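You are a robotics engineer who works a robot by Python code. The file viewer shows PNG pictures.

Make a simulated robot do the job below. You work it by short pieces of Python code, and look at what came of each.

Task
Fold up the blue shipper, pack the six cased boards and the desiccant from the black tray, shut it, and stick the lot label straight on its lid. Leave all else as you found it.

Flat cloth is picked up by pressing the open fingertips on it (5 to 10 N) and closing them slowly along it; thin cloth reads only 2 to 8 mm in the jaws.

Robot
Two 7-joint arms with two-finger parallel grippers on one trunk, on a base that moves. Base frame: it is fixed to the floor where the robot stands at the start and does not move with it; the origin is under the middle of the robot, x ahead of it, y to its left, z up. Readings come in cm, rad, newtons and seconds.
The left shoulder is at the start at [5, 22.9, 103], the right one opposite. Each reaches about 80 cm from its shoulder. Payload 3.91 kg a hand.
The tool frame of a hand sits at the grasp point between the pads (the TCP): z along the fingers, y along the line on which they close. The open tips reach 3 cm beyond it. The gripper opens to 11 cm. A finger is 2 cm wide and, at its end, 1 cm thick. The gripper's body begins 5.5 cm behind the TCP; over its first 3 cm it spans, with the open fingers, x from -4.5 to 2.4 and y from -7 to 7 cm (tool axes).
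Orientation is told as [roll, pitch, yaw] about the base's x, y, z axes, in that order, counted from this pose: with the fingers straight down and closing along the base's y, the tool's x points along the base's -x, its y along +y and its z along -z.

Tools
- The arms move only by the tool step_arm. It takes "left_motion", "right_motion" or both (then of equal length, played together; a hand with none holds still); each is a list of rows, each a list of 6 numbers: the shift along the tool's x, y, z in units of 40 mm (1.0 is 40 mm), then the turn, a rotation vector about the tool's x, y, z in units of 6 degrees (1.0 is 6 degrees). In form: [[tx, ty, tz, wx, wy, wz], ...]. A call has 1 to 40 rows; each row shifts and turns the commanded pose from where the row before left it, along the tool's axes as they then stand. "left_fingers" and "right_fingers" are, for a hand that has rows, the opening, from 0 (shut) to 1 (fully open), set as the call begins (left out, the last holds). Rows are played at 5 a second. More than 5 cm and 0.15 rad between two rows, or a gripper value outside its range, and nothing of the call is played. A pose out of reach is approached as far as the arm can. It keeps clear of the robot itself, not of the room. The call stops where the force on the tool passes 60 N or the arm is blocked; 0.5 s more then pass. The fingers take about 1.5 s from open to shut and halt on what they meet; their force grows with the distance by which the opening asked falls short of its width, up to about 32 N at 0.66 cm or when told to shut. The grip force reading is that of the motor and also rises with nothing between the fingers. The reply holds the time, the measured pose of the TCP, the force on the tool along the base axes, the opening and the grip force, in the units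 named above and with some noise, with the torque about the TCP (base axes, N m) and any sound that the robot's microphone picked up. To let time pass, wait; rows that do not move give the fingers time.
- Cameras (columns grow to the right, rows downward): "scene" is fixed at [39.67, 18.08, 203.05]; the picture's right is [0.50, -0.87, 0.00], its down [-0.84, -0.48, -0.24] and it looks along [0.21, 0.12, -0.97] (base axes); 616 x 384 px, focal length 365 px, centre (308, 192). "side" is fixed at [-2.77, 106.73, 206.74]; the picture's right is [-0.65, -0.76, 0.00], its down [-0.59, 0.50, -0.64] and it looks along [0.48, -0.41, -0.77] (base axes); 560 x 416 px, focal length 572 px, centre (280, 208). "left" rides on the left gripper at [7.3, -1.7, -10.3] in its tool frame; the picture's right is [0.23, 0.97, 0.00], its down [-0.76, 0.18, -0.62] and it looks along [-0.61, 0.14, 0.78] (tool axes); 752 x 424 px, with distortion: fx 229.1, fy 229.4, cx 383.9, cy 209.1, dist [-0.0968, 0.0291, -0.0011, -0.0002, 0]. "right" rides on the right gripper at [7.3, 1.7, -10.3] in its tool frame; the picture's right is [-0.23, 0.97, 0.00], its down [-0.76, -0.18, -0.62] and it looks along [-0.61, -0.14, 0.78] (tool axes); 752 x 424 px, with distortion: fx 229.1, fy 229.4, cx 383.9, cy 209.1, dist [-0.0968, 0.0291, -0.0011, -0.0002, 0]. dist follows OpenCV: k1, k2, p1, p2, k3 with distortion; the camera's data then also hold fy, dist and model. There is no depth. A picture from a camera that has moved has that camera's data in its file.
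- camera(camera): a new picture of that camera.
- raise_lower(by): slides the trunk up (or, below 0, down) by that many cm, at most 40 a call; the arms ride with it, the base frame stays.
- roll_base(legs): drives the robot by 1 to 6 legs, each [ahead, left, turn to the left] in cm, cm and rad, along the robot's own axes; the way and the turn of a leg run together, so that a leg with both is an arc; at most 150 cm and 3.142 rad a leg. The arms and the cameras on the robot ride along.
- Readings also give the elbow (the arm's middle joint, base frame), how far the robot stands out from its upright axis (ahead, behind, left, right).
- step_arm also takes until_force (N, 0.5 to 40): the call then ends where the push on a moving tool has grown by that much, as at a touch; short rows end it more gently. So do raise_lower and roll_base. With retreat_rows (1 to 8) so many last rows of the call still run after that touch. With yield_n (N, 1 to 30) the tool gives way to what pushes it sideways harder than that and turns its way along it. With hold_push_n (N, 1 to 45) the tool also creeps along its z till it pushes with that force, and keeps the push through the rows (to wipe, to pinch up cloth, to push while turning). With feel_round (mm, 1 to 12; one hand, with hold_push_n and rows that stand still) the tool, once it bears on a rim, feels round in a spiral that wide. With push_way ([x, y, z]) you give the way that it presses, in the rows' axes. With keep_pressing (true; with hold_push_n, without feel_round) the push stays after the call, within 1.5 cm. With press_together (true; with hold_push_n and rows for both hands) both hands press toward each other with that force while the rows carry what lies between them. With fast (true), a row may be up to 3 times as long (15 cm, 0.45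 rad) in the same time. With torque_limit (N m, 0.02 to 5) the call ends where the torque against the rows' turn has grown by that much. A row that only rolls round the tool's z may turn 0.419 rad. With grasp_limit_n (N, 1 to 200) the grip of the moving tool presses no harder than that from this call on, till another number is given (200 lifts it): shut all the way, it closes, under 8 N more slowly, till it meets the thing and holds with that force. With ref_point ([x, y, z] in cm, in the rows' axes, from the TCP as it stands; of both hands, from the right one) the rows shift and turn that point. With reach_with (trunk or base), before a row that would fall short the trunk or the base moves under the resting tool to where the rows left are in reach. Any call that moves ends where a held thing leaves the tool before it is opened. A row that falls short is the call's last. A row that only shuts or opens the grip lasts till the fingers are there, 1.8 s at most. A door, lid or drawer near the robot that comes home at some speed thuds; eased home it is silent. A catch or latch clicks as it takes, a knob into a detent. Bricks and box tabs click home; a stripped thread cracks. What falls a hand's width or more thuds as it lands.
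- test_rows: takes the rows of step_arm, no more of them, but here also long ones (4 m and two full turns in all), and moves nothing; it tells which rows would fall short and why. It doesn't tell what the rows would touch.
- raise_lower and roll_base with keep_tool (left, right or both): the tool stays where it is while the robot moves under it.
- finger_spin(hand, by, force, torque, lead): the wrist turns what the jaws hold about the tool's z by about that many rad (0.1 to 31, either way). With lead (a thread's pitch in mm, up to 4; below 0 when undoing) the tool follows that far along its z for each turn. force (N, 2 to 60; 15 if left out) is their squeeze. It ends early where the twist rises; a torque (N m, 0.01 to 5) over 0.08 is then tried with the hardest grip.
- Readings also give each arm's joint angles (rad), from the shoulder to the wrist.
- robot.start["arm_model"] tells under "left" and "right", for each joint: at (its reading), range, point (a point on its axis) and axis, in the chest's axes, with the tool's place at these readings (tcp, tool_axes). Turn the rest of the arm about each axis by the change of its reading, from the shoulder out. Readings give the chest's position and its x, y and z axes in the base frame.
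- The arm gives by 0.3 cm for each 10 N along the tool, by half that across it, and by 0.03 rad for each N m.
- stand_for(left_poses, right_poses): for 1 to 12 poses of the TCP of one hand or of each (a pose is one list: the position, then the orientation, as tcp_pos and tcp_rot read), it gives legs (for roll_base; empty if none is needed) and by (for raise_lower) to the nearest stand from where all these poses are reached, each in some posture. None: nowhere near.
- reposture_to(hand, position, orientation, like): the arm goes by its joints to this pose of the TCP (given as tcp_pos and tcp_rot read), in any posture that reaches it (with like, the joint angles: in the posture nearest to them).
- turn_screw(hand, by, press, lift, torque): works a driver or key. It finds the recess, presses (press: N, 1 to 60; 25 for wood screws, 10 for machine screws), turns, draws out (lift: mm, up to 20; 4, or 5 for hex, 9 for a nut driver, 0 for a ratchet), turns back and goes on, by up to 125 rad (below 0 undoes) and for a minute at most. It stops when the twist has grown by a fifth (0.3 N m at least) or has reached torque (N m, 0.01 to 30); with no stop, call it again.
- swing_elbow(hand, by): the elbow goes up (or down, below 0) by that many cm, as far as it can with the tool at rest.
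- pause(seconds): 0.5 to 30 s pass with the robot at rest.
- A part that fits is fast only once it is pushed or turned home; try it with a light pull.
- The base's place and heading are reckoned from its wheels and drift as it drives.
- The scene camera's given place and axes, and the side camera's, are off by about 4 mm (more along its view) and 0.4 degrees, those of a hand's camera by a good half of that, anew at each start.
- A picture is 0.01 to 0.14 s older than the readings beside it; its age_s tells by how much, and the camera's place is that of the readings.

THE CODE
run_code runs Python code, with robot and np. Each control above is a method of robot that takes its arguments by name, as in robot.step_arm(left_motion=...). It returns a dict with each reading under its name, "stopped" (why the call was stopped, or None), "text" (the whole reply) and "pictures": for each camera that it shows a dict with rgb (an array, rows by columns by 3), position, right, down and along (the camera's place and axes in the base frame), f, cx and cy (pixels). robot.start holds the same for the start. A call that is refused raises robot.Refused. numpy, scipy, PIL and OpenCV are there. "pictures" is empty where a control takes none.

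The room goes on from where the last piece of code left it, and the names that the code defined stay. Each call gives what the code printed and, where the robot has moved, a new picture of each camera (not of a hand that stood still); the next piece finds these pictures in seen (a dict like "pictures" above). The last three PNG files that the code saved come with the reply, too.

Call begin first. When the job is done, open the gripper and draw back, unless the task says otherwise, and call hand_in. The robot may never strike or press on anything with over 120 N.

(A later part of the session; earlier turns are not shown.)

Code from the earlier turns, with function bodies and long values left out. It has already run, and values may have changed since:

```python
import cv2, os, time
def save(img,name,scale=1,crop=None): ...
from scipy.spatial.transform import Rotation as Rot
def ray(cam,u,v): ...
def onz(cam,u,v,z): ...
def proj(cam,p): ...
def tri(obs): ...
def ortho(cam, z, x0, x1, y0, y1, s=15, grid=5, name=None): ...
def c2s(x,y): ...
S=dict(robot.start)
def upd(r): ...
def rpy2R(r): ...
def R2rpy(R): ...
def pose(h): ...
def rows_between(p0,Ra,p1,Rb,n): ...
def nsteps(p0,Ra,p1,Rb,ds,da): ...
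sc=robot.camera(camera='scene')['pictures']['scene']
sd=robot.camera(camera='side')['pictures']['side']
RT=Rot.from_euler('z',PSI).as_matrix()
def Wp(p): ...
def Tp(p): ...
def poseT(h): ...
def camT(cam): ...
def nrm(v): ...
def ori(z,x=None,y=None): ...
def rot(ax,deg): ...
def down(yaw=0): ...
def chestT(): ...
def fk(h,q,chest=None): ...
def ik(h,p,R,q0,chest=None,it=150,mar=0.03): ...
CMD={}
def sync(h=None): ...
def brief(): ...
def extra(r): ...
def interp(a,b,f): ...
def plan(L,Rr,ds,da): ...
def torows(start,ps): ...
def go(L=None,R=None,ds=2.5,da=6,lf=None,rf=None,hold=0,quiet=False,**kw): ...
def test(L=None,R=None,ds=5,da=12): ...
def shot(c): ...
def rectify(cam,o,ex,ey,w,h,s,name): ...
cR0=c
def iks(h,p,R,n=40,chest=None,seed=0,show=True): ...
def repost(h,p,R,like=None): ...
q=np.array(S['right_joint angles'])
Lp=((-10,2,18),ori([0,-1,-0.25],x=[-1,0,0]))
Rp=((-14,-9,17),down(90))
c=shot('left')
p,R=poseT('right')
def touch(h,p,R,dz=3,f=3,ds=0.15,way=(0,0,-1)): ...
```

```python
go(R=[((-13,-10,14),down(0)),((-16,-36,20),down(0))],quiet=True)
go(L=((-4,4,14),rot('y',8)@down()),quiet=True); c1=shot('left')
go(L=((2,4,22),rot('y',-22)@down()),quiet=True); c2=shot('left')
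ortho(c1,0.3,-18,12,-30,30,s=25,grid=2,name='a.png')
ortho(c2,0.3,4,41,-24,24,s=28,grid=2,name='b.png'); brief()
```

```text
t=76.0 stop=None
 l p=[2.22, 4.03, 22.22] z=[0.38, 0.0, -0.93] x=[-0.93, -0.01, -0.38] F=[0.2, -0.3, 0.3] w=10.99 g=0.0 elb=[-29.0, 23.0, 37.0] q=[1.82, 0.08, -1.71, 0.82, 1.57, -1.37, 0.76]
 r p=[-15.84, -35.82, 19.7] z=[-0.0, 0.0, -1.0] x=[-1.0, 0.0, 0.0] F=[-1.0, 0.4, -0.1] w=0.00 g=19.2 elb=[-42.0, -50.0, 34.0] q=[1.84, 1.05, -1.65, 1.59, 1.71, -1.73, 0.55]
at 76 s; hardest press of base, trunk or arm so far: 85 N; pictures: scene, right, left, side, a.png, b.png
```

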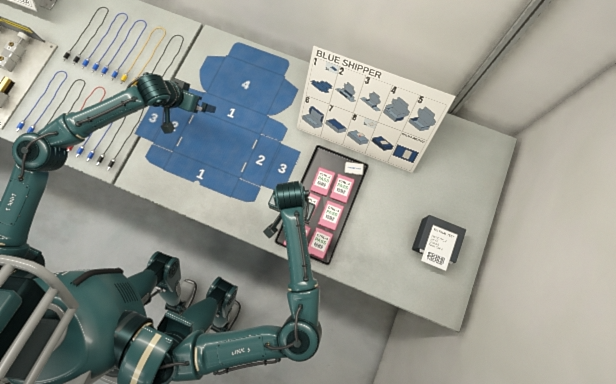

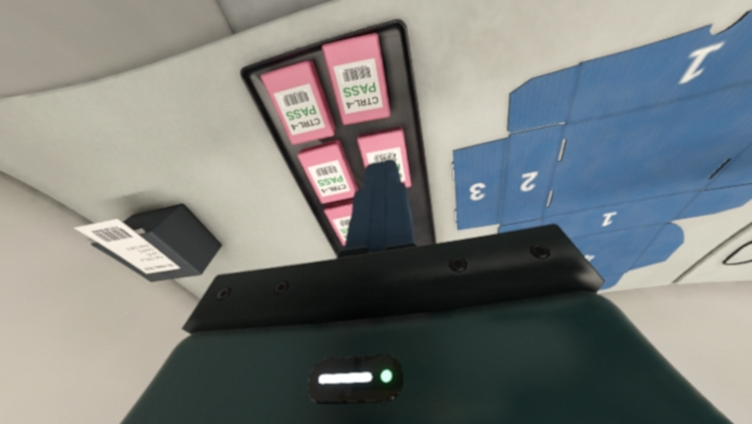

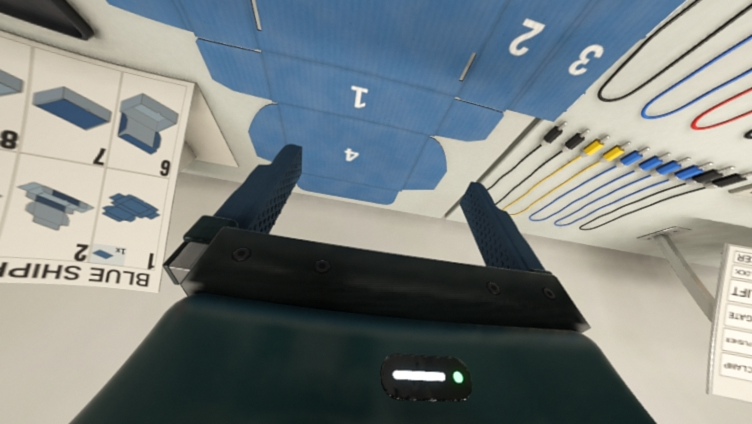

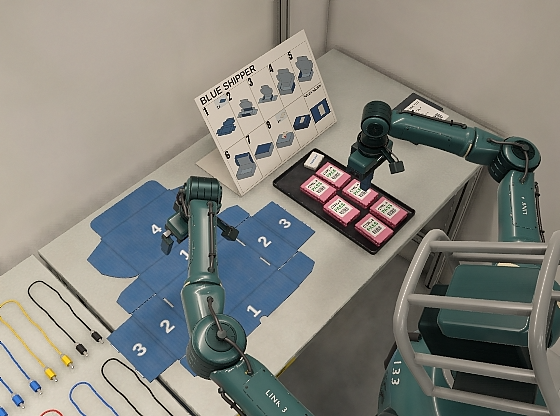

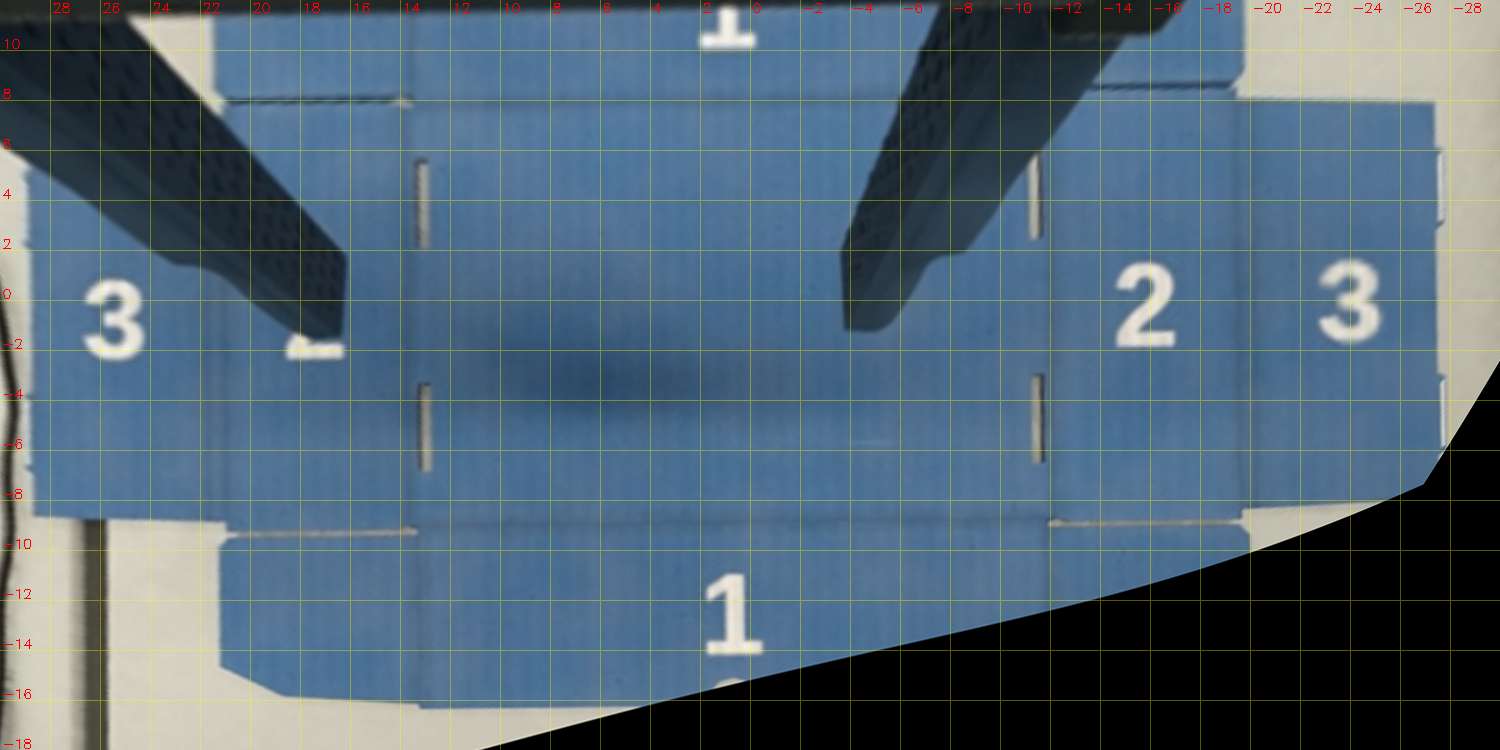

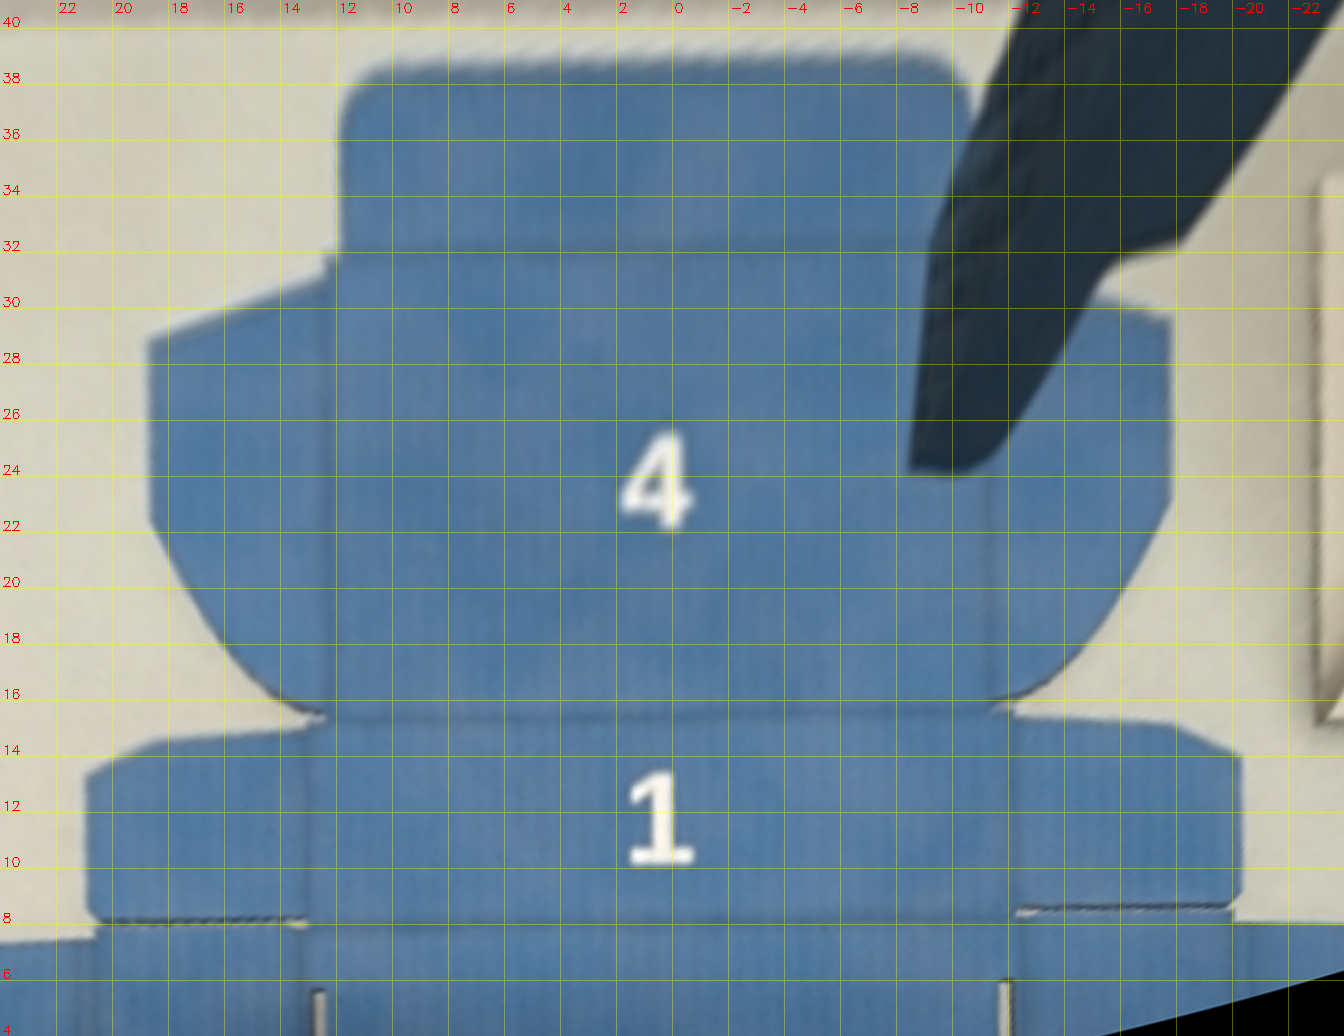

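```python
VIEWS=[]
def grab(h):
    c=shot(h); VIEWS.append((h,c)); return c
FX=[('scene',camT(sc)),('side',camT(sd))]
for p,R in [((0,6,20),down(0)),((-4,6,12),rot('y',-15)@down(0)),((-4,4,20),down(-50)),((-4,4,20),down(-100)),((-8,10,16),down(-140)),((-6,8,22),down(-60)),((-4,6,20),down(45)),((-4,10,18),down(90))]:
    go(L=(p,R),quiet=True,da=8); robot.pause(seconds=0.5); grab('left')
go(L=((-16,34,22),down(0)),quiet=True,da=8)
for p,R in [((0,-6,20),down(0)),((-4,-6,12),rot('y',-15)@down(0)),((-4,-4,20),down(50)),((-4,-4,20),down(100)),((-8,-10,16),down(140)),((-6,-8,22),down(60)),((-4,-6,20),down(-45)),((-4,-10,18),down(-90))]:
    go(R=(p,R),quiet=True,da=8,rf=1); robot.pause(seconds=0.5); grab('right')
go(R=((-16,-34,22),down(0)),da=8)
DIG={'3L':(-0.8,25.2),'2L':(-0.7,17.1),'2R':(-0.3,-16),'3R':(-0.1,-24.1),'1F':(-12.8,0.5),'1B':(11.7,0.5),'4':(23.6,0.5)}
def digit(cam,xy):
    im=ortho(cam,0.3,xy[0]-3,xy[0]+3,xy[1]-2.6,xy[1]+2.6,s=15,grid=0).astype(float)
    r=im[...,0]; bg=np.median(r)
    if im.sum(-1).min()<bg*1.5 or (np.median(im[...,2])-bg)<20: return None
    w=np.clip((r-bg-25)/(r.max()-bg),0,1)
    if r.max()-bg<60 or w[:2].max()>0.2 or w[-2:].max()>0.2 or w[:,:2].max()>0.2 or w[:,-2:].max()>0.2: return None
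    ii,jj=np.mgrid[:r.shape[0],:r.shape[1]]
    return np.array([xy[0]+3-(w*ii).sum()/w.sum()/15,xy[1]+2.6-(w*jj).sum()/w.sum()/15,0.3])
OBS=[]
for n,(h,c) in enumerate(VIEWS+FX):
    s=''
    for k,xy in DIG.items():
        p=digit(c,xy)
        if p is not None: OBS.append((h,c,k,proj(c,p)[0],n)); s+=' %s(%.2f,%.2f)'%(k,p[0],p[1])
    print(h,s)
```

```text
!! left hand out of reach, approached as far as the arm can: row 3 (row 3: the arm is stretched; short by 0.4 cm and 0.052 rad)
  !! right hand out of reach, approached as far as the arm can: row 14 (row 14: the arm is stretched; short by 1.1 cm and 0.0 rad)
t=121.6 stop=None
 l p=[-15.99, 33.8, 21.25] z=[0.05, -0.0, -1.0] x=[-1.0, -0.01, -0.05] F=[-0.4, 0.7, -0.2] w=10.99 g=0.1 elb=[-43.0, 48.0, 35.0] q=[1.94, 1.06, -1.71, 1.63, 1.74, -1.7, 0.58]
 r p=[-16.84, -34.76, 21.85] z=[0.01, 0.0, -1.0] x=[-1.0, -0.0, -0.01] F=[0.6, 0.0, -0.2] w=10.97 g=0.0 elb=[-43.0, -50.0, 35.0] q=[1.92, 1.05, -1.66, 1.63, 1.75, -1.76, 0.59]
left  3L(-0.79,25.00) 2L(-0.79,17.07) 2R(-0.25,-16.07) 1B(11.57,0.68) 4(23.70,0.71)
left  3L(-0.80,25.12) 2L(-0.72,17.16) 1B(11.58,0.63) 4(23.84,0.61)
left  2L(-0.70,16.79) 2R(0.31,-16.47) 1B(11.53,0.37) 4(23.55,0.41)
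left  2R(-0.48,-16.63) 3R(0.59,-23.83) 1B(11.29,0.18) 4(23.24,0.27)
left  2R(1.31,-16.02) 1B(11.11,0.22)
left  2L(-0.77,16.65) 2R(-0.32,-16.49) 1B(11.40,0.31) 4(23.36,0.38)
left  3L(-0.90,25.06) 2L(-0.89,17.11) 1B(11.39,0.74) 4(23.57,0.79)
left  3L(-1.06,25.25) 2L(-1.05,17.24)
right  2L(-0.77,17.04) 2R(-0.56,-16.20) 3R(-0.41,-24.38) 1B(11.39,0.49)
right  2L(-0.76,17.12) 2R(-0.57,-16.33) 3R(-0.48,-24.52)
right  2R(-0.59,-16.25) 1B(11.29,0.38) 4(23.30,0.32)
right  2L(-0.75,16.77) 1B(11.33,0.36) 4(23.34,0.32)
right  2L(-0.46,16.93) 1B(11.31,0.46)
right  2R(-0.44,-16.30) 3R(-0.32,-24.49) 1B(11.41,0.32) 4(23.45,0.29)
right  2R(-0.58,-16.22) 3R(-0.51,-24.36) 1B(11.32,0.40) 4(23.37,0.39)
right  2R(-0.64,-16.33) 3R(-0.55,-24.52)
scene  2L(-0.87,15.87) 2R(-0.46,-16.88) 3R(-0.29,-24.97) 1B(11.28,-0.36) 4(23.23,-0.34)
side  3L(-0.29,24.50) 2L(-0.35,16.53) 2R(-0.25,-16.54) 1B(11.71,0.02) 4(23.73,-0.06)
at 122 s; hardest press of base, trunk or arm so far: 85 N; pictures: scene, right, left, side
```

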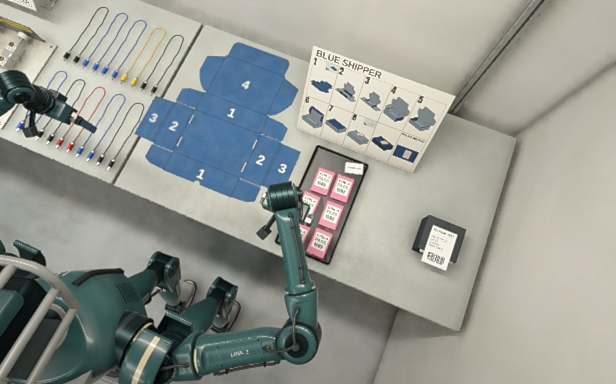

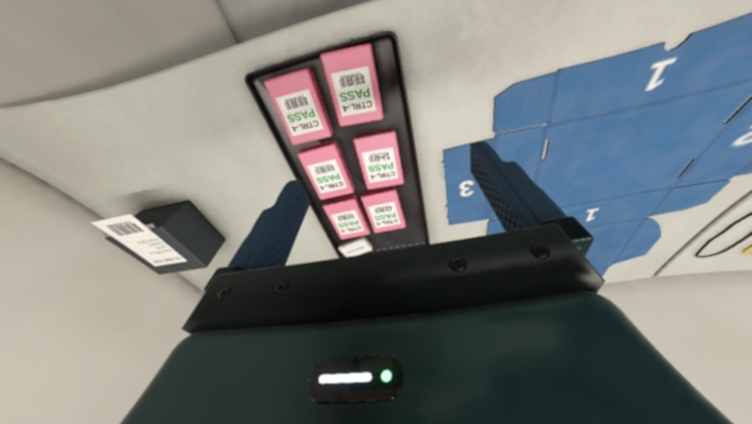

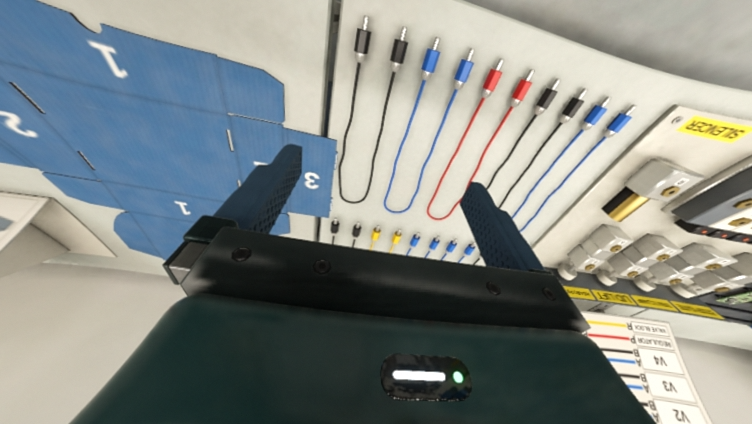

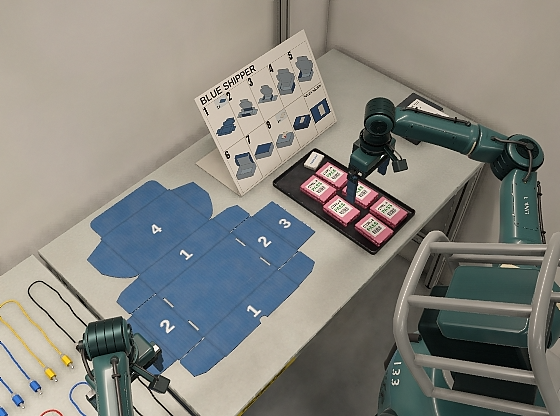

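```python
from scipy.optimize import least_squares
def corr(c,x):
    c=dict(c); B=np.stack([c['right'],c['down'],c['along']],1)
    c['position']=c['position']+B@x[:3]; B=B@Rot.from_rotvec(x[3:6]).as_matrix()
    c['right'],c['down'],c['along']=B.T; return c
names=['left','right','scene','side']; keys=[k for k in DIG if any(o[2]==k for o in OBS)]
def res(x):
    out=[]
    for h,c,k,uv,n in OBS:
        cc=corr(c,x[6*names.index(h):][:6]); p=onz(cc,*uv,0.3)
        out+=list((p[:2]-x[24+2*keys.index(k):][:2])/0.08)
    for i,h in enumerate(names):
        out+=list(x[6*i:6*i+3]/(0.25 if i<2 else 0.7))+list(x[6*i+3:6*i+6]/(0.0045 if i<2 else 0.007))
    return np.array(out)
x0=np.r_[np.zeros(24),np.array([DIG[k] for k in keys]).ravel()]
sol=least_squares(res,x0,loss='cauchy')
CAL={h:sol.x[6*i:6*i+6] for i,h in enumerate(names)}
for h in names: print(h,np.round(CAL[h][:3],2),np.round(np.degrees(CAL[h][3:]),2))
print({k:np.round(sol.x[24+2*i:26+2*i],2) for i,k in enumerate(keys)}); print(np.median(np.abs(res(sol.x)))*0.08)
def shot(c): return corr(camT(robot.camera(camera=c)['pictures'][c]),CAL[c])
def last(c): return corr(camT(seen[c]),CAL[c])
_go=go
def go(L=None,R=None,ds=2.5,da=6,lf=None,rf=None,hold=0,quiet=False,**kw):
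    out=plan(L,R,ds,da)
    for h in out: out[h]+=[out[h][-1]]*hold
    N=len(next(iter(out.values())))
    for i in range(0,N,40):
        a={h+'_motion':torows(CMD[h],out[h][i:i+40]) for h in out}
        if lf is not None: a['left_fingers']=lf
        if rf is not None: a['right_fingers']=rf
        r=upd(robot.step_arm(**a,**kw)); extra(r)
        r['short']='out of reach' in r['text']
        if r['stopped'] or 'hold_push_n' in kw or 'yield_n' in kw or r['short']:
            for h in out: sync(h)
            if r['stopped'] or r['short']: break
        else:
            for h in out: CMD[h]=out[h][i:i+40][-1]
    if not quiet: brief()
    return r
sync()
# box model, in the box's own frame (origin: middle of floor, z=0.15 mid-plane)
A,B_,HF,HB,HS,ST,HI,LD,TK=8.45,12.75,7.35,7.45,7.5,0.7,7.1,16.6,6.75
def model(a,pose=(0,0,0)):
    g=lambda k:a.get(k,0)
    def hinge(M,p,ax,ang):
        Rr=rot(ax,ang); p=np.array([p[0],p[1],0.]); H=np.eye(4); H[:3,:3]=Rr; H[:3,3]=p-Rr@p; return M@H
    M0=np.eye(4); M0[:3,:3]=rot('z',pose[2]); M0[:3,3]=[pose[0],pose[1],0.15+(pose[3] if len(pose)>3 else 0)]
    P={}; Ms={}
    def add(n,M,pts):
        pts=np.array([[p[0],p[1],0,1] for p in pts]); P[n]=(pts@M.T)[:,:3]; Ms[n]=M
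    add('floor',M0,[(A,B_),(A,-B_),(-A,-B_),(-A,B_)])
    Mf=hinge(M0,(-A,0),'y',g('F')); add('F',Mf,[(-A,12.55),(-A-HF,12.55),(-A-HF,-12.55),(-A,-12.55)])
    Mb=hinge(M0,(A,0),'y',-g('B')); add('B',Mb,[(A,12.55),(A+HB,12.55),(A+HB,-12.55),(A,-12.55)])
    x1=A+HB; x2=x1+LD
    Ml=hinge(Mb,(x1,0),'y',-g('lid')); add('lid',Ml,[(x1,11.85),(x2,11.85),(x2,-11.85),(x1,-11.85)])
    add('T',hinge(Ml,(x2,0),'y',-g('T')),[(x2,11.3),(x2+TK-1.8,11.3),(x2+TK-.5,10.8),(x2+TK,9.4),(x2+TK,-9.4),(x2+TK-.5,-10.8),(x2+TK-1.8,-11.3),(x2,-11.3)])
    for s,n in((1,'L'),(-1,'R')):
        for sx,m,M in((-1,'F',Mf),(1,'B',Mb)):
            add(m+n,hinge(M,(0,s*12.55),'x',s*g(m+n)),[(sx*(A+.3),s*12.55),(sx*(A+.3),s*20.2),(sx*(A+.8),s*20.6),(sx*(A+5.6),s*20.6),(sx*(A+6.8),s*18.1),(sx*(A+7.1),s*12.55)])
        M=hinge(M0,(0,s*B_),'x',s*g(n)); y1=B_+HS; add(n,M,[(A,s*B_),(A,s*y1),(-A,s*y1),(-A,s*B_)])
        M=hinge(M,(0,s*y1),'x',s*g(n+'s')); y2=y1+ST; add(n+'s',M,[(A-.25,s*y1),(A-.25,s*y2),(-A+.25,s*y2),(-A+.25,s*y1)])
        M=hinge(M,(0,s*y2),'x',s*g(n+'i')); y3=y2+HI; add(n+'i',M,[(A-.25,s*y2),(A-.55,s*y3),(-A+.55,s*y3),(-A+.25,s*y2)])
        add('D'+n,hinge(Ml,(0,s*11.85),'x',s*g('D'+n)),[(x1+.2,s*11.85),(x1+.8,s*13.6),(x1+3,s*15.8),(x1+7.2,s*18.2),(x1+13.6,s*18.2),(x2-.8,s*11.85)])
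    return P,Ms
def overlay(cam,a,pose,scale=2,crop=None,col=(255,255,0),only=None,pts=None):
    im=cv2.resize(cam['rgb'],None,fx=scale,fy=scale,interpolation=cv2.INTER_CUBIC)
    if a is not None:
      for n,pl in model(a,pose)[0].items():
        if only and n not in only: continue
        pl=np.vstack([pl,pl[:1]]); d=np.vstack([np.linspace(pl[i],pl[i+1],12) for i in range(len(pl)-1)])
        uv=(proj(cam,d)+.5)*scale-.5
        for i in range(len(uv)-1):
            if uv[i:i+2].min()>-3000: cv2.line(im,tuple(np.round(uv[i]*8).astype(int)),tuple(np.round(uv[i+1]*8).astype(int)),col,1,cv2.LINE_AA,3)
    if pts is not None:
        for u in (proj(cam,pts)+.5)*scale-.5: cv2.circle(im,tuple(np.round(u).astype(int)),3,(255,0,0),-1)
    if crop: im=im[int(crop[1]*scale):int(crop[3]*scale),int(crop[0]*scale):int(crop[2]*scale)]
    return im
BP=[-0.55,0.38,0.45]; ANG={}
save(overlay(corr(VIEWS[0][1],CAL['left']),ANG,BP,2,(0,0,752,290)),'a.png')
save(overlay(corr(VIEWS[11][1],CAL['right']),ANG,BP,2,(0,0,752,290)),'b.png')
save(overlay(last('side'),ANG,BP,4,(70,165,330,400)),'c.png')
```

```text
left [-0.22 -0.23 -0.07] [0.07 0.28 0.13]
right [ 0.11 -0.13  0.09] [-0.12  0.11 -0.46]
scene [ 0.17 -0.14 -0.43] [ 0.03 -0.36 -0.11]
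side [ 0.16  0.29 -0.21] [-0.   -0.12 -0.6 ]
{'3L': array([-1.03, 24.88]), '2L': array([-0.99, 16.91]), '2R': array([ -0.51, -16.16]), '3R': array([ -0.32, -24.32]), '1B': array([11.21,  0.52]), '4': array([23.22,  0.58])}
0.03065364790528413
at 122 s; hardest press of base, trunk or arm so far: 85 N; pictures: a.png, b.png, c.png
```

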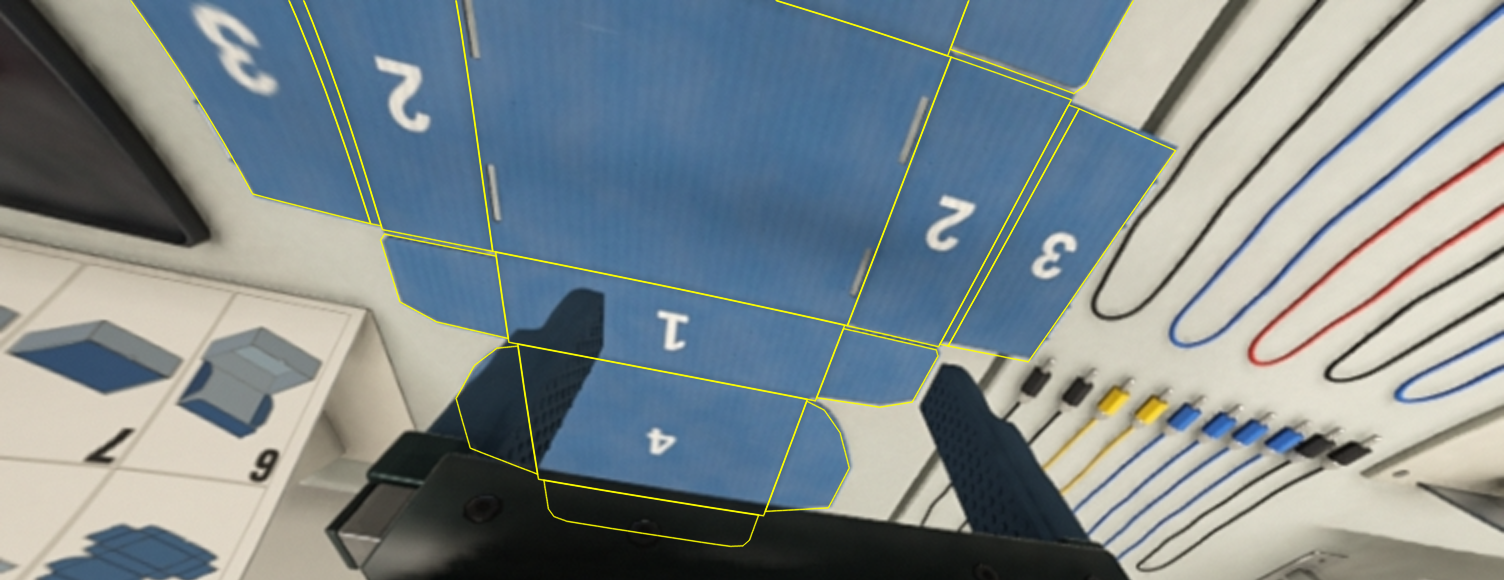

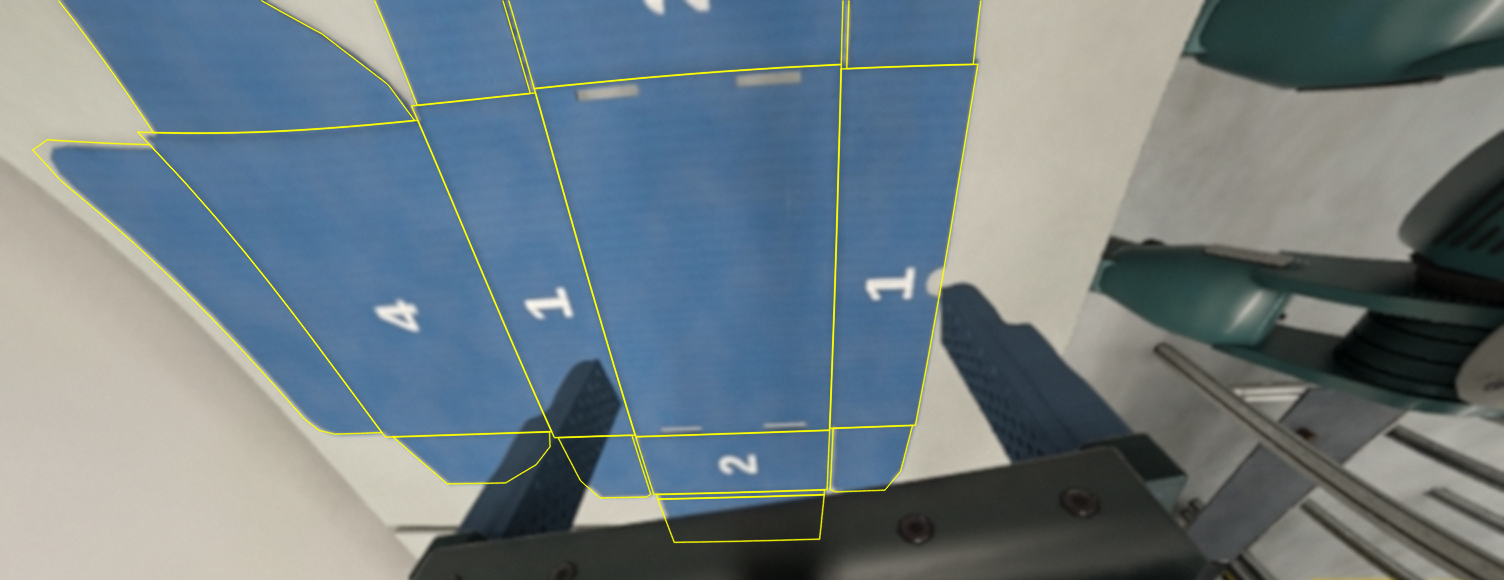

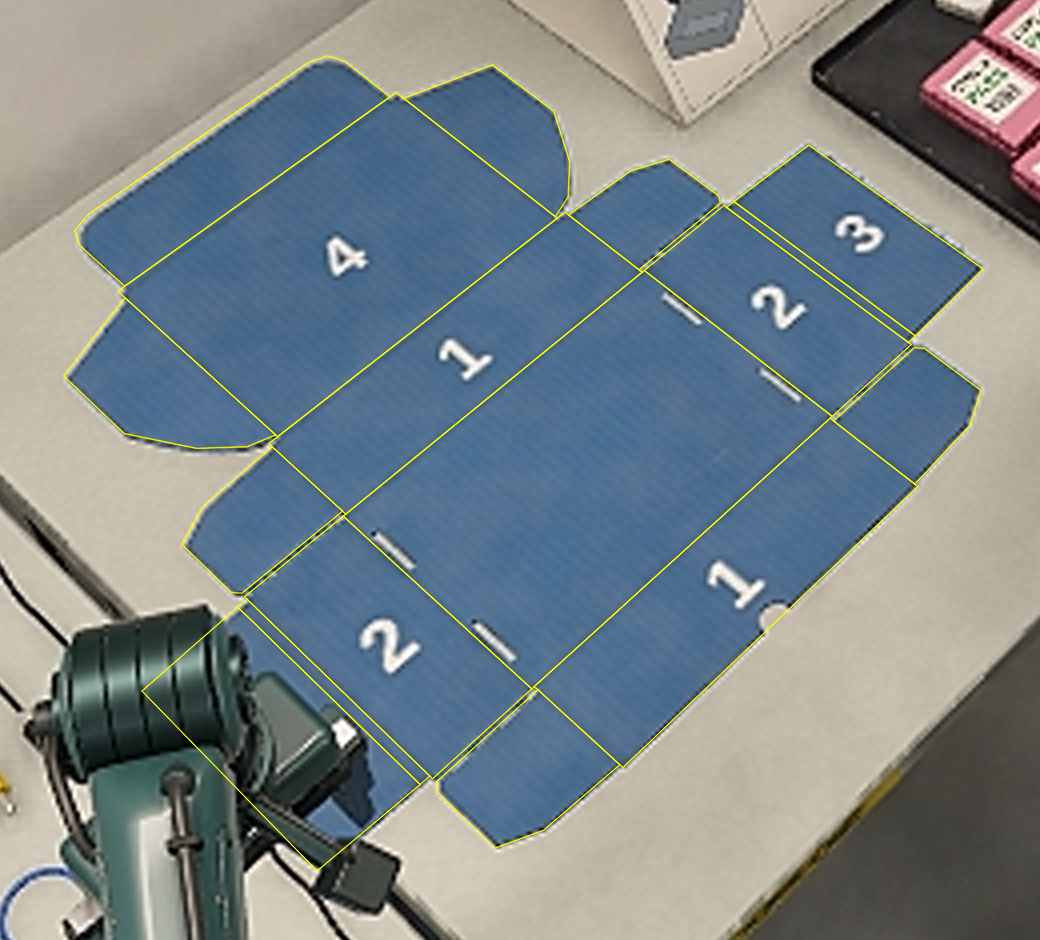

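```python
LD,TK=16.45,6.55
BP=[-0.7,0.38,0.6]
def Bp(p): return np.array([BP[0],BP[1],0])+rot('z',BP[2])@np.array(p,float)
def Bi(p): return rot('z',-BP[2])@(np.array(p,float)-np.array([BP[0],BP[1],0]))
def BR(R): return rot('z',BP[2])@R
def b(p,R): return (Bp(p),BR(R))
def tip(p,R,d=3.0): return b(np.array(p,float)-d*R[:,2],R)
def H(h): return 'L' if h=='left' else 'R'
def press(h,f=15,n=6):
    r=go(**{H(h):CMD[h]},hold=n,hold_push_n=f,keep_pressing=True,quiet=True); return r
def force(h,t=0.6):
    upd(robot.pause(seconds=t)); return np.array(S[h+'_ft_force'])@RT
go(L=[b((0,7,10),down(-90))],R=[b((-18,-7,8),down())],lf=0,rf=0,quiet=True)
go(L=b((0,7,3.6),down(-90)),R=b((-17.8,-7,3.6),down()),quiet=True,ds=1.5)
press('left',15)
go(R=b((-17.8,-7,2.7),down()),ds=0.1,until_force=2,quiet=True)
p,_=poseT('right'); zt=p[2]; print('table',zt)
go(R=b((-17.8,-7,zt+0.04),down()),quiet=True)
go(R=b((-16.0,-7,zt+0.04),down()),ds=0.1,until_force=3)
print(Bi(poseT('right')[0]))
```

```text
!! stopped in row 9 (right hand): the force on the tool changed by as much as was asked; the commanded pose now lies on the row's line, as far along as the tool got
table 3.040000000000007
  !! stopped in row 11 (right hand): the force on the tool changed by as much as was asked; the commanded pose now lies on the row's line, as far along as the tool got
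t=134.3 stop=stopped in row 11 (right hand): the force on the tool changed by as much as was asked; the commanded pose now lies on the row's line, as far along as the tool got
 l p=[-0.95, 7.25, 3.24] z=[0.01, 0.0, -1.0] x=[-0.01, 1.0, 0.0] F=[-3.5, 0.8, 16.1] w=0.02 g=23.4 elb=[-28.0, 20.0, 26.0] q=[1.48, 0.0, -1.66, 0.51, 1.6, -1.44, -1.05]
 r p=[-17.27, -6.74, 3.08] z=[0.0, 0.0, -1.0] x=[-1.0, -0.01, -0.0] F=[-0.6, -0.5, -0.1] w=0.00 g=24.7 elb=[-29.0, -34.0, 29.0] q=[1.57, 0.38, -1.8, 1.6, 1.57, -1.35, 1.21]
[-16.63902695  -6.95078813   3.08      ]
at 134 s; hardest press of base, trunk or arm so far: 85 N; pictures: scene, right, left, side
```

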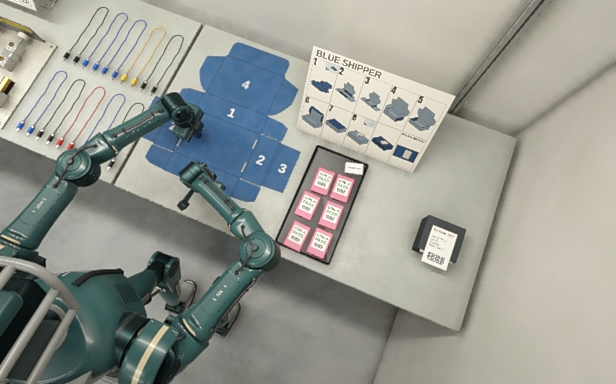

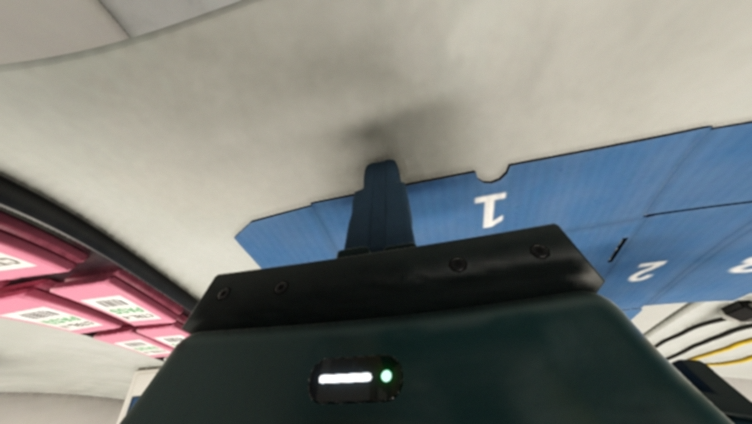

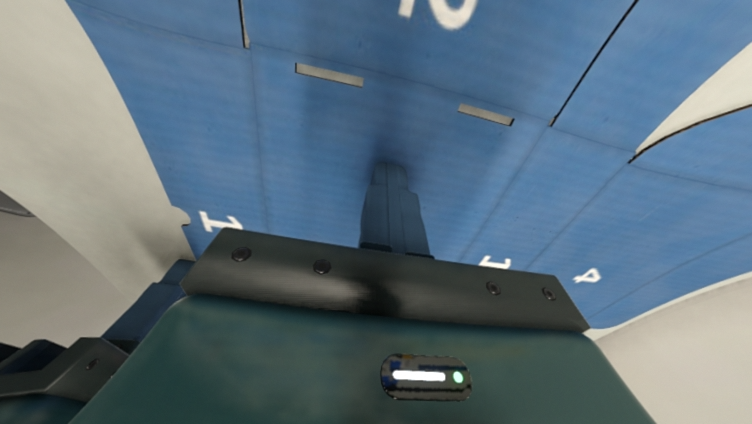

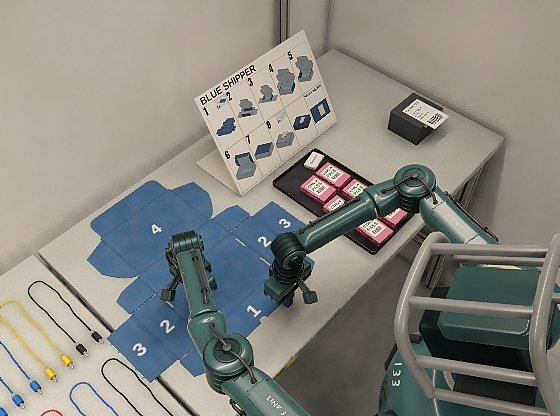

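```python
go(R=[b((-18.5,-7,3.3),down()),b((-20,-9,10),down()),((-24,-26,16),down())],quiet=True)
go(L=b((-1,7,7),down(-90)),quiet=True)
go(L=b((-5,2,6),down()),lf=1,quiet=True,da=8)
go(L=b((-5,2,3.6),down()),quiet=True,ds=1)
press('left',8); brief()
p,R=CMD['left']
go(L=(p+np.array([-14.5,-0.9,0]),rot('z',-0.6)@R),ds=0.6,hold_push_n=8)
p,R=CMD['left']
go(L=(p+np.array([0,0,10]),down()),quiet=True)
BP=[-15.2,-0.5,0]
save(overlay(shot('left'),ANG,BP,2,(0,0,752,290)),'a.png')
```

```text
t=143.4 stop=None
 l p=[-5.61, 2.29, 3.24] z=[-0.0, -0.0, -1.0] x=[-1.0, -0.01, 0.0] F=[-1.3, 0.5, 7.6] w=10.97 g=0.1 elb=[-28.0, 22.0, 26.0] q=[1.48, 0.06, -1.66, 0.86, 1.57, -1.44, 0.81]
 r p=[-23.84, -25.96, 15.71] z=[-0.0, -0.0, -1.0] x=[-1.0, -0.01, 0.0] F=[-0.3, -0.1, -0.5] w=0.00 g=25.0 elb=[-42.0, -49.0, 33.0] q=[1.82, 1.05, -1.68, 2.04, 1.73, -1.62, 0.97]
t=148.8 stop=None
 l p=[-20.07, 1.33, 3.33] z=[0.0, 0.0, -1.0] x=[-1.0, -0.01, -0.0] F=[4.5, 0.7, 7.1] w=11.01 g=0.1 elb=[-29.0, 30.0, 26.0] q=[1.47, 0.32, -1.66, 1.65, 1.46, -1.46, 1.35]
 r p=[-23.91, -26.01, 15.59] z=[-0.01, -0.0, -1.0] x=[-1.0, -0.01, 0.01] F=[-0.4, -0.2, 0.0] w=0.00 g=24.7 elb=[-42.0, -49.0, 33.0] q=[1.82, 1.05, -1.68, 2.04, 1.73, -1.62, 0.97]
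at 150 s; hardest press of base, trunk or arm so far: 85 N; pictures: scene, right, left, side, a.png
```

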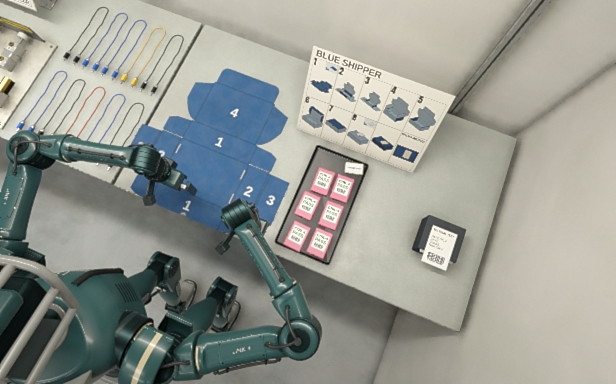

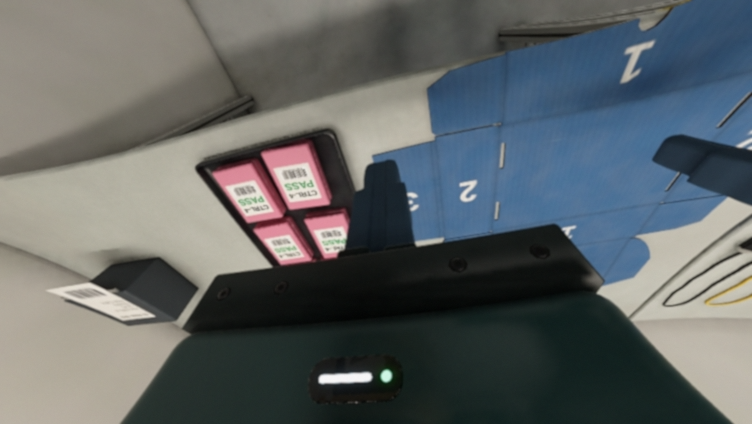

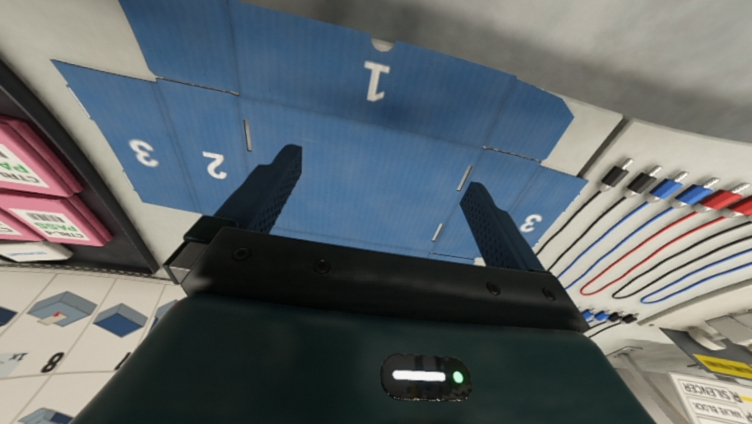

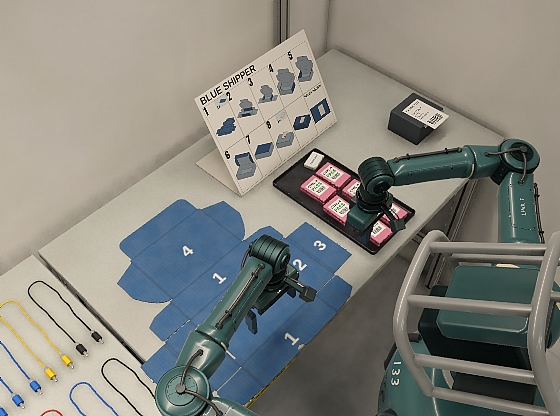

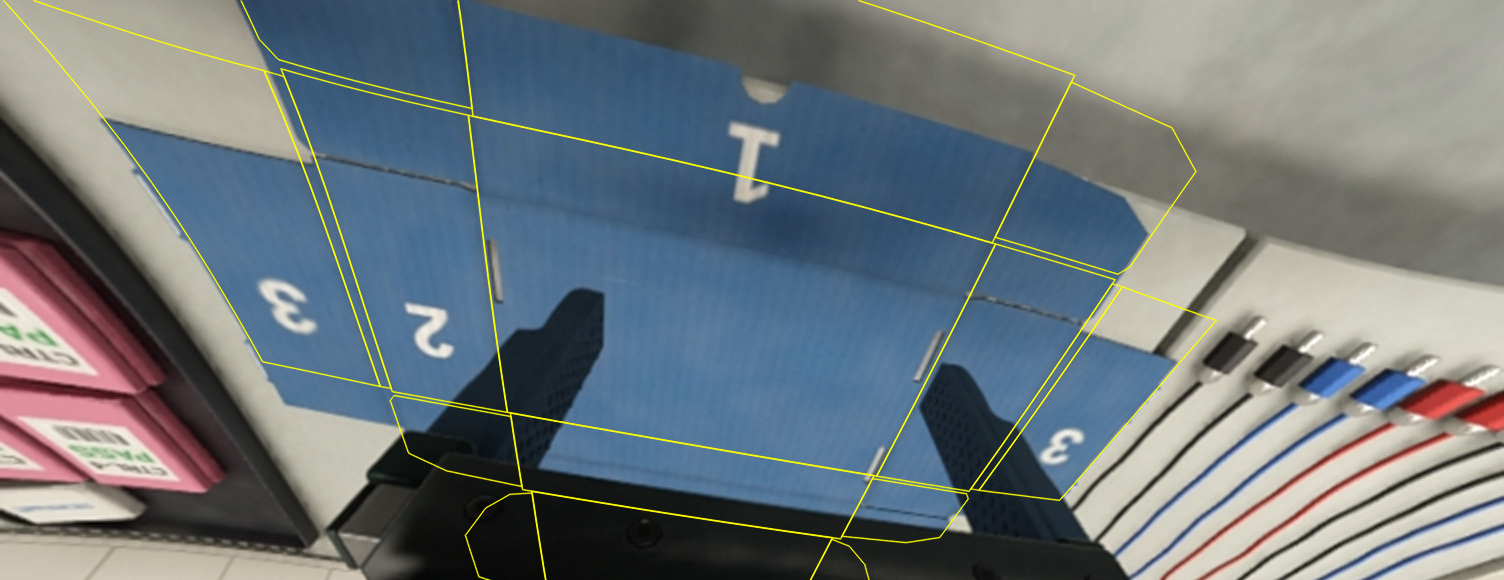

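```python
SLOTS=np.array([[4.55,12.25],[-4.55,12.25],[4.55,-12.25],[-4.55,-12.25]])
def slotfit(cams,guess,rad=2.0,show=True):
    src=[];dst=[]
    for cam in cams:
        for s in SLOTS:
            g=np.array(guess[:2])+rot('z',guess[2])[:2,:2]@s
            im=ortho(cam,0.15,g[0]-2-rad,g[0]+2+rad,g[1]-rad,g[1]+rad,s=20,grid=0).astype(float)
            m=((im[...,0]/(im[...,2]+1))>0.85)&(im[...,0]>60)
            n,lab,st,ce=cv2.connectedComponentsWithStats(m.astype(np.uint8))
            for i in range(1,n):
                if 60<st[i,3]<80 and st[i,2]<22 and st[i,4]>150:
                    p=np.array([g[0]+2+rad-(st[i,1]+st[i,3]/2-.5)/20,g[1]+rad-ce[i,0]/20]); src.append(s);dst.append(p)
    src=np.array(src);dst=np.array(dst)
    if len(src)<2: print('slots found',len(src),dst); return None
    f=lambda x:((src@rot('z',x[2])[:2,:2].T+x[:2])-dst).ravel()
    s=least_squares(f,np.array(guess[:3],float))
    if show: print('slots',len(src),np.round(s.x,2),'res',np.round(np.abs(f(s.x)).max(),2))
    return list(s.x)
slotfit([corr(VIEWS[0][1],CAL['left']),corr(VIEWS[11][1],CAL['right']),corr(cR0,CAL['right'])],[-0.7,0.38,0.6])
cl=last('left');cr=last('right')
BP=slotfit([cl,cr],[-11.5,-0.5,0])
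save(overlay(cl,ANG,BP,2,(0,0,752,290)),'a.png')
ortho(cr,0,-32,5,-40,5,s=22,grid=2,name='b.png');
```

```text
slots 11 [-0.67  0.4   0.73] res 0.17
slots 6 [-12.17  -0.53   0.38] res 0.23
at 150 s; hardest press of base, trunk or arm so far: 85 N; pictures: a.png, b.png
```

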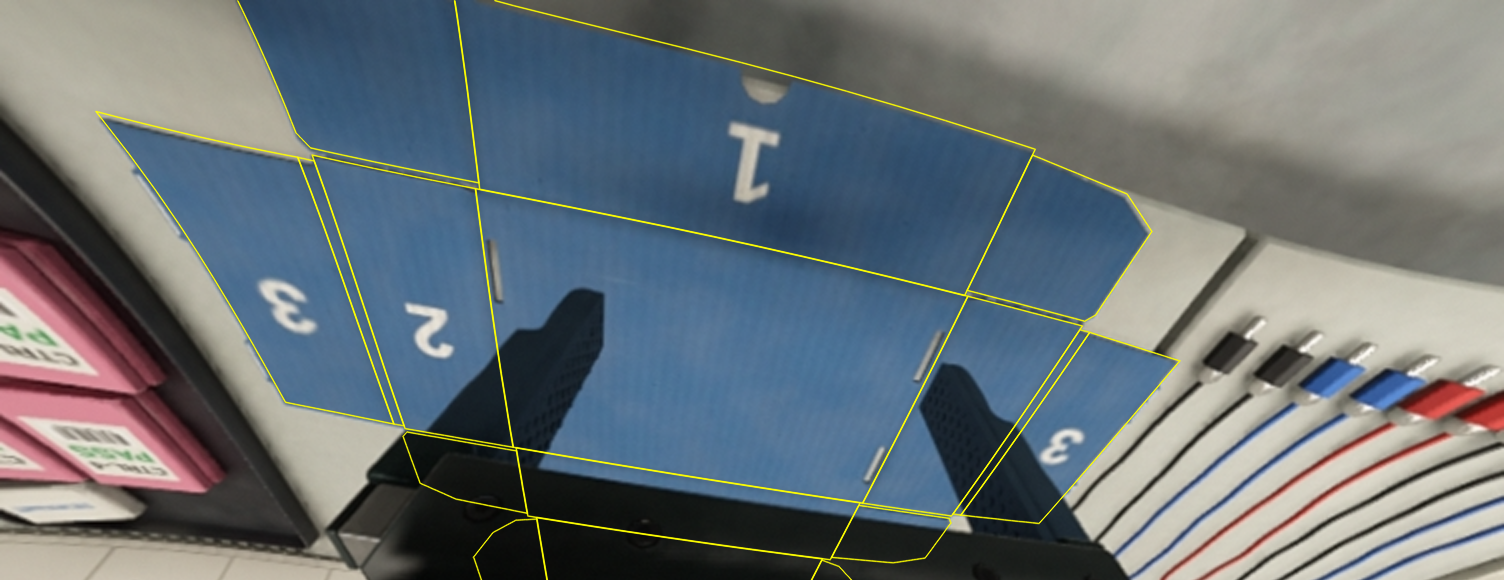

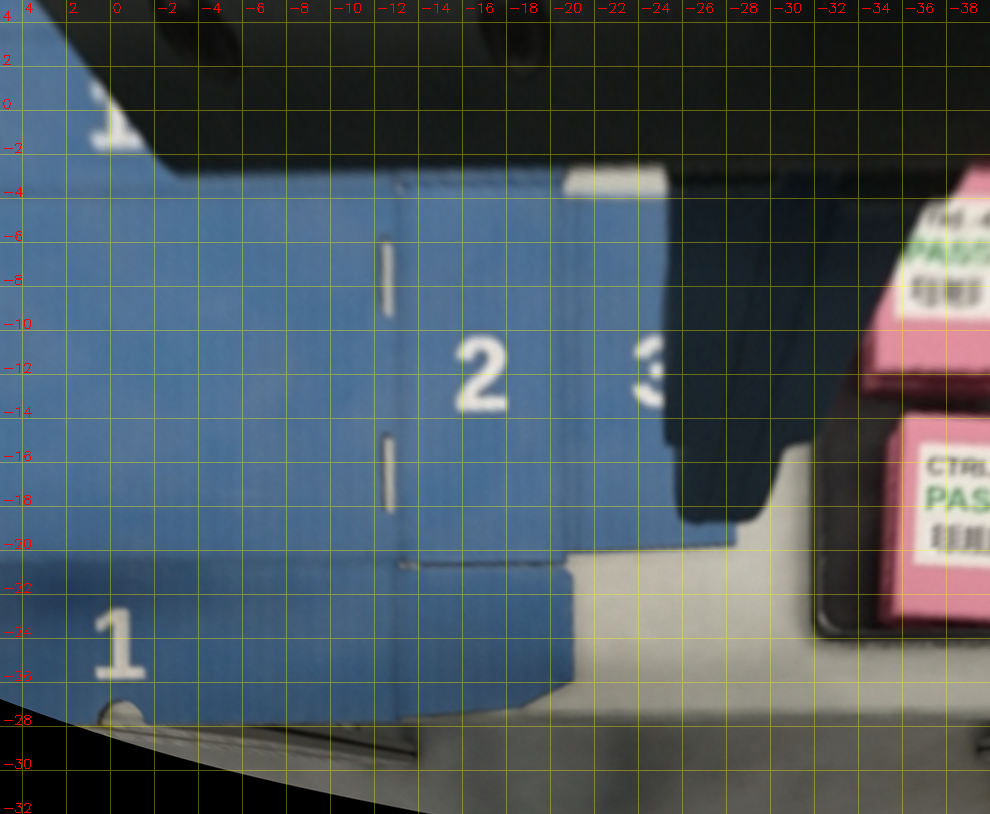

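```python
go(L=[b((4,3,12),down(-90)),b((5,3,7),down(-179))],R=[b((-19,-14,12),down()),b((-18,-5,6),down())],quiet=True,da=8)
go(L=b((5,3,3.6),down(-179)),R=b((-17.6,-5,3.06),down()),quiet=True,ds=1.5)
press('left',18)
go(R=b((-16.0,-5,3.06),down()),ds=0.1,until_force=3)
print(Bi(poseT('right')[0]))
p,R=CMD['right']
go(R=[(p,R),(p,R),(p,R),(p+np.array([0.05,0,0.8]),R),(p+np.array([0.3,0,2.2]),R)],ds=0.15,hold_push_n=5,push_way=[-1,0,0])
print(Bi(poseT('right')[0]))
```

```text
!! stopped in row 16 (right hand): the force on the tool changed by as much as was asked; the commanded pose now lies on the row's line, as far along as the tool got
t=162.5 stop=stopped in row 16 (right hand): the force on the tool changed by as much as was asked; the commanded pose now lies on the row's line, as far along as the tool got
 l p=[-7.11, 2.65, 3.32] z=[-0.0, -0.0, -1.0] x=[1.0, 0.02, -0.0] F=[-2.4, 0.1, 17.0] w=11.00 g=0.0 elb=[-28.0, 24.0, 25.0] q=[1.48, 0.13, -1.63, 0.98, 1.54, -1.46, -2.26]
 r p=[-28.71, -5.52, 2.84] z=[-0.0, -0.0, -1.0] x=[-1.0, -0.01, 0.0] F=[-0.9, -0.5, -0.4] w=0.00 g=24.7 elb=[-30.0, -35.0, 29.0] q=[1.6, 0.43, -1.81, 2.02, 1.5, -1.35, 1.59]
[-16.57281681  -4.88169961   2.84      ]
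t=166.8 stop=None
 l p=[-7.07, 2.66, 3.32] z=[-0.0, -0.0, -1.0] x=[1.0, 0.02, -0.0] F=[0.1, 0.2, 17.5] w=10.98 g=0.1 elb=[-28.0, 24.0, 25.0] q=[1.48, 0.13, -1.63, 0.98, 1.54, -1.46, -2.26]
 r p=[-26.79, -5.6, 5.16] z=[-0.0, -0.0, -1.0] x=[-1.0, -0.01, 0.0] F=[0.0, 0.0, 0.3] w=0.00 g=24.4 elb=[-30.0, -34.0, 29.0] q=[1.63, 0.43, -1.77, 1.96, 1.56, -1.39, 1.52]
[-14.64928205  -4.97611392   5.16      ]
at 167 s; hardest press of base, trunk or arm so far: 85 N; pictures: scene, right, left, side
```

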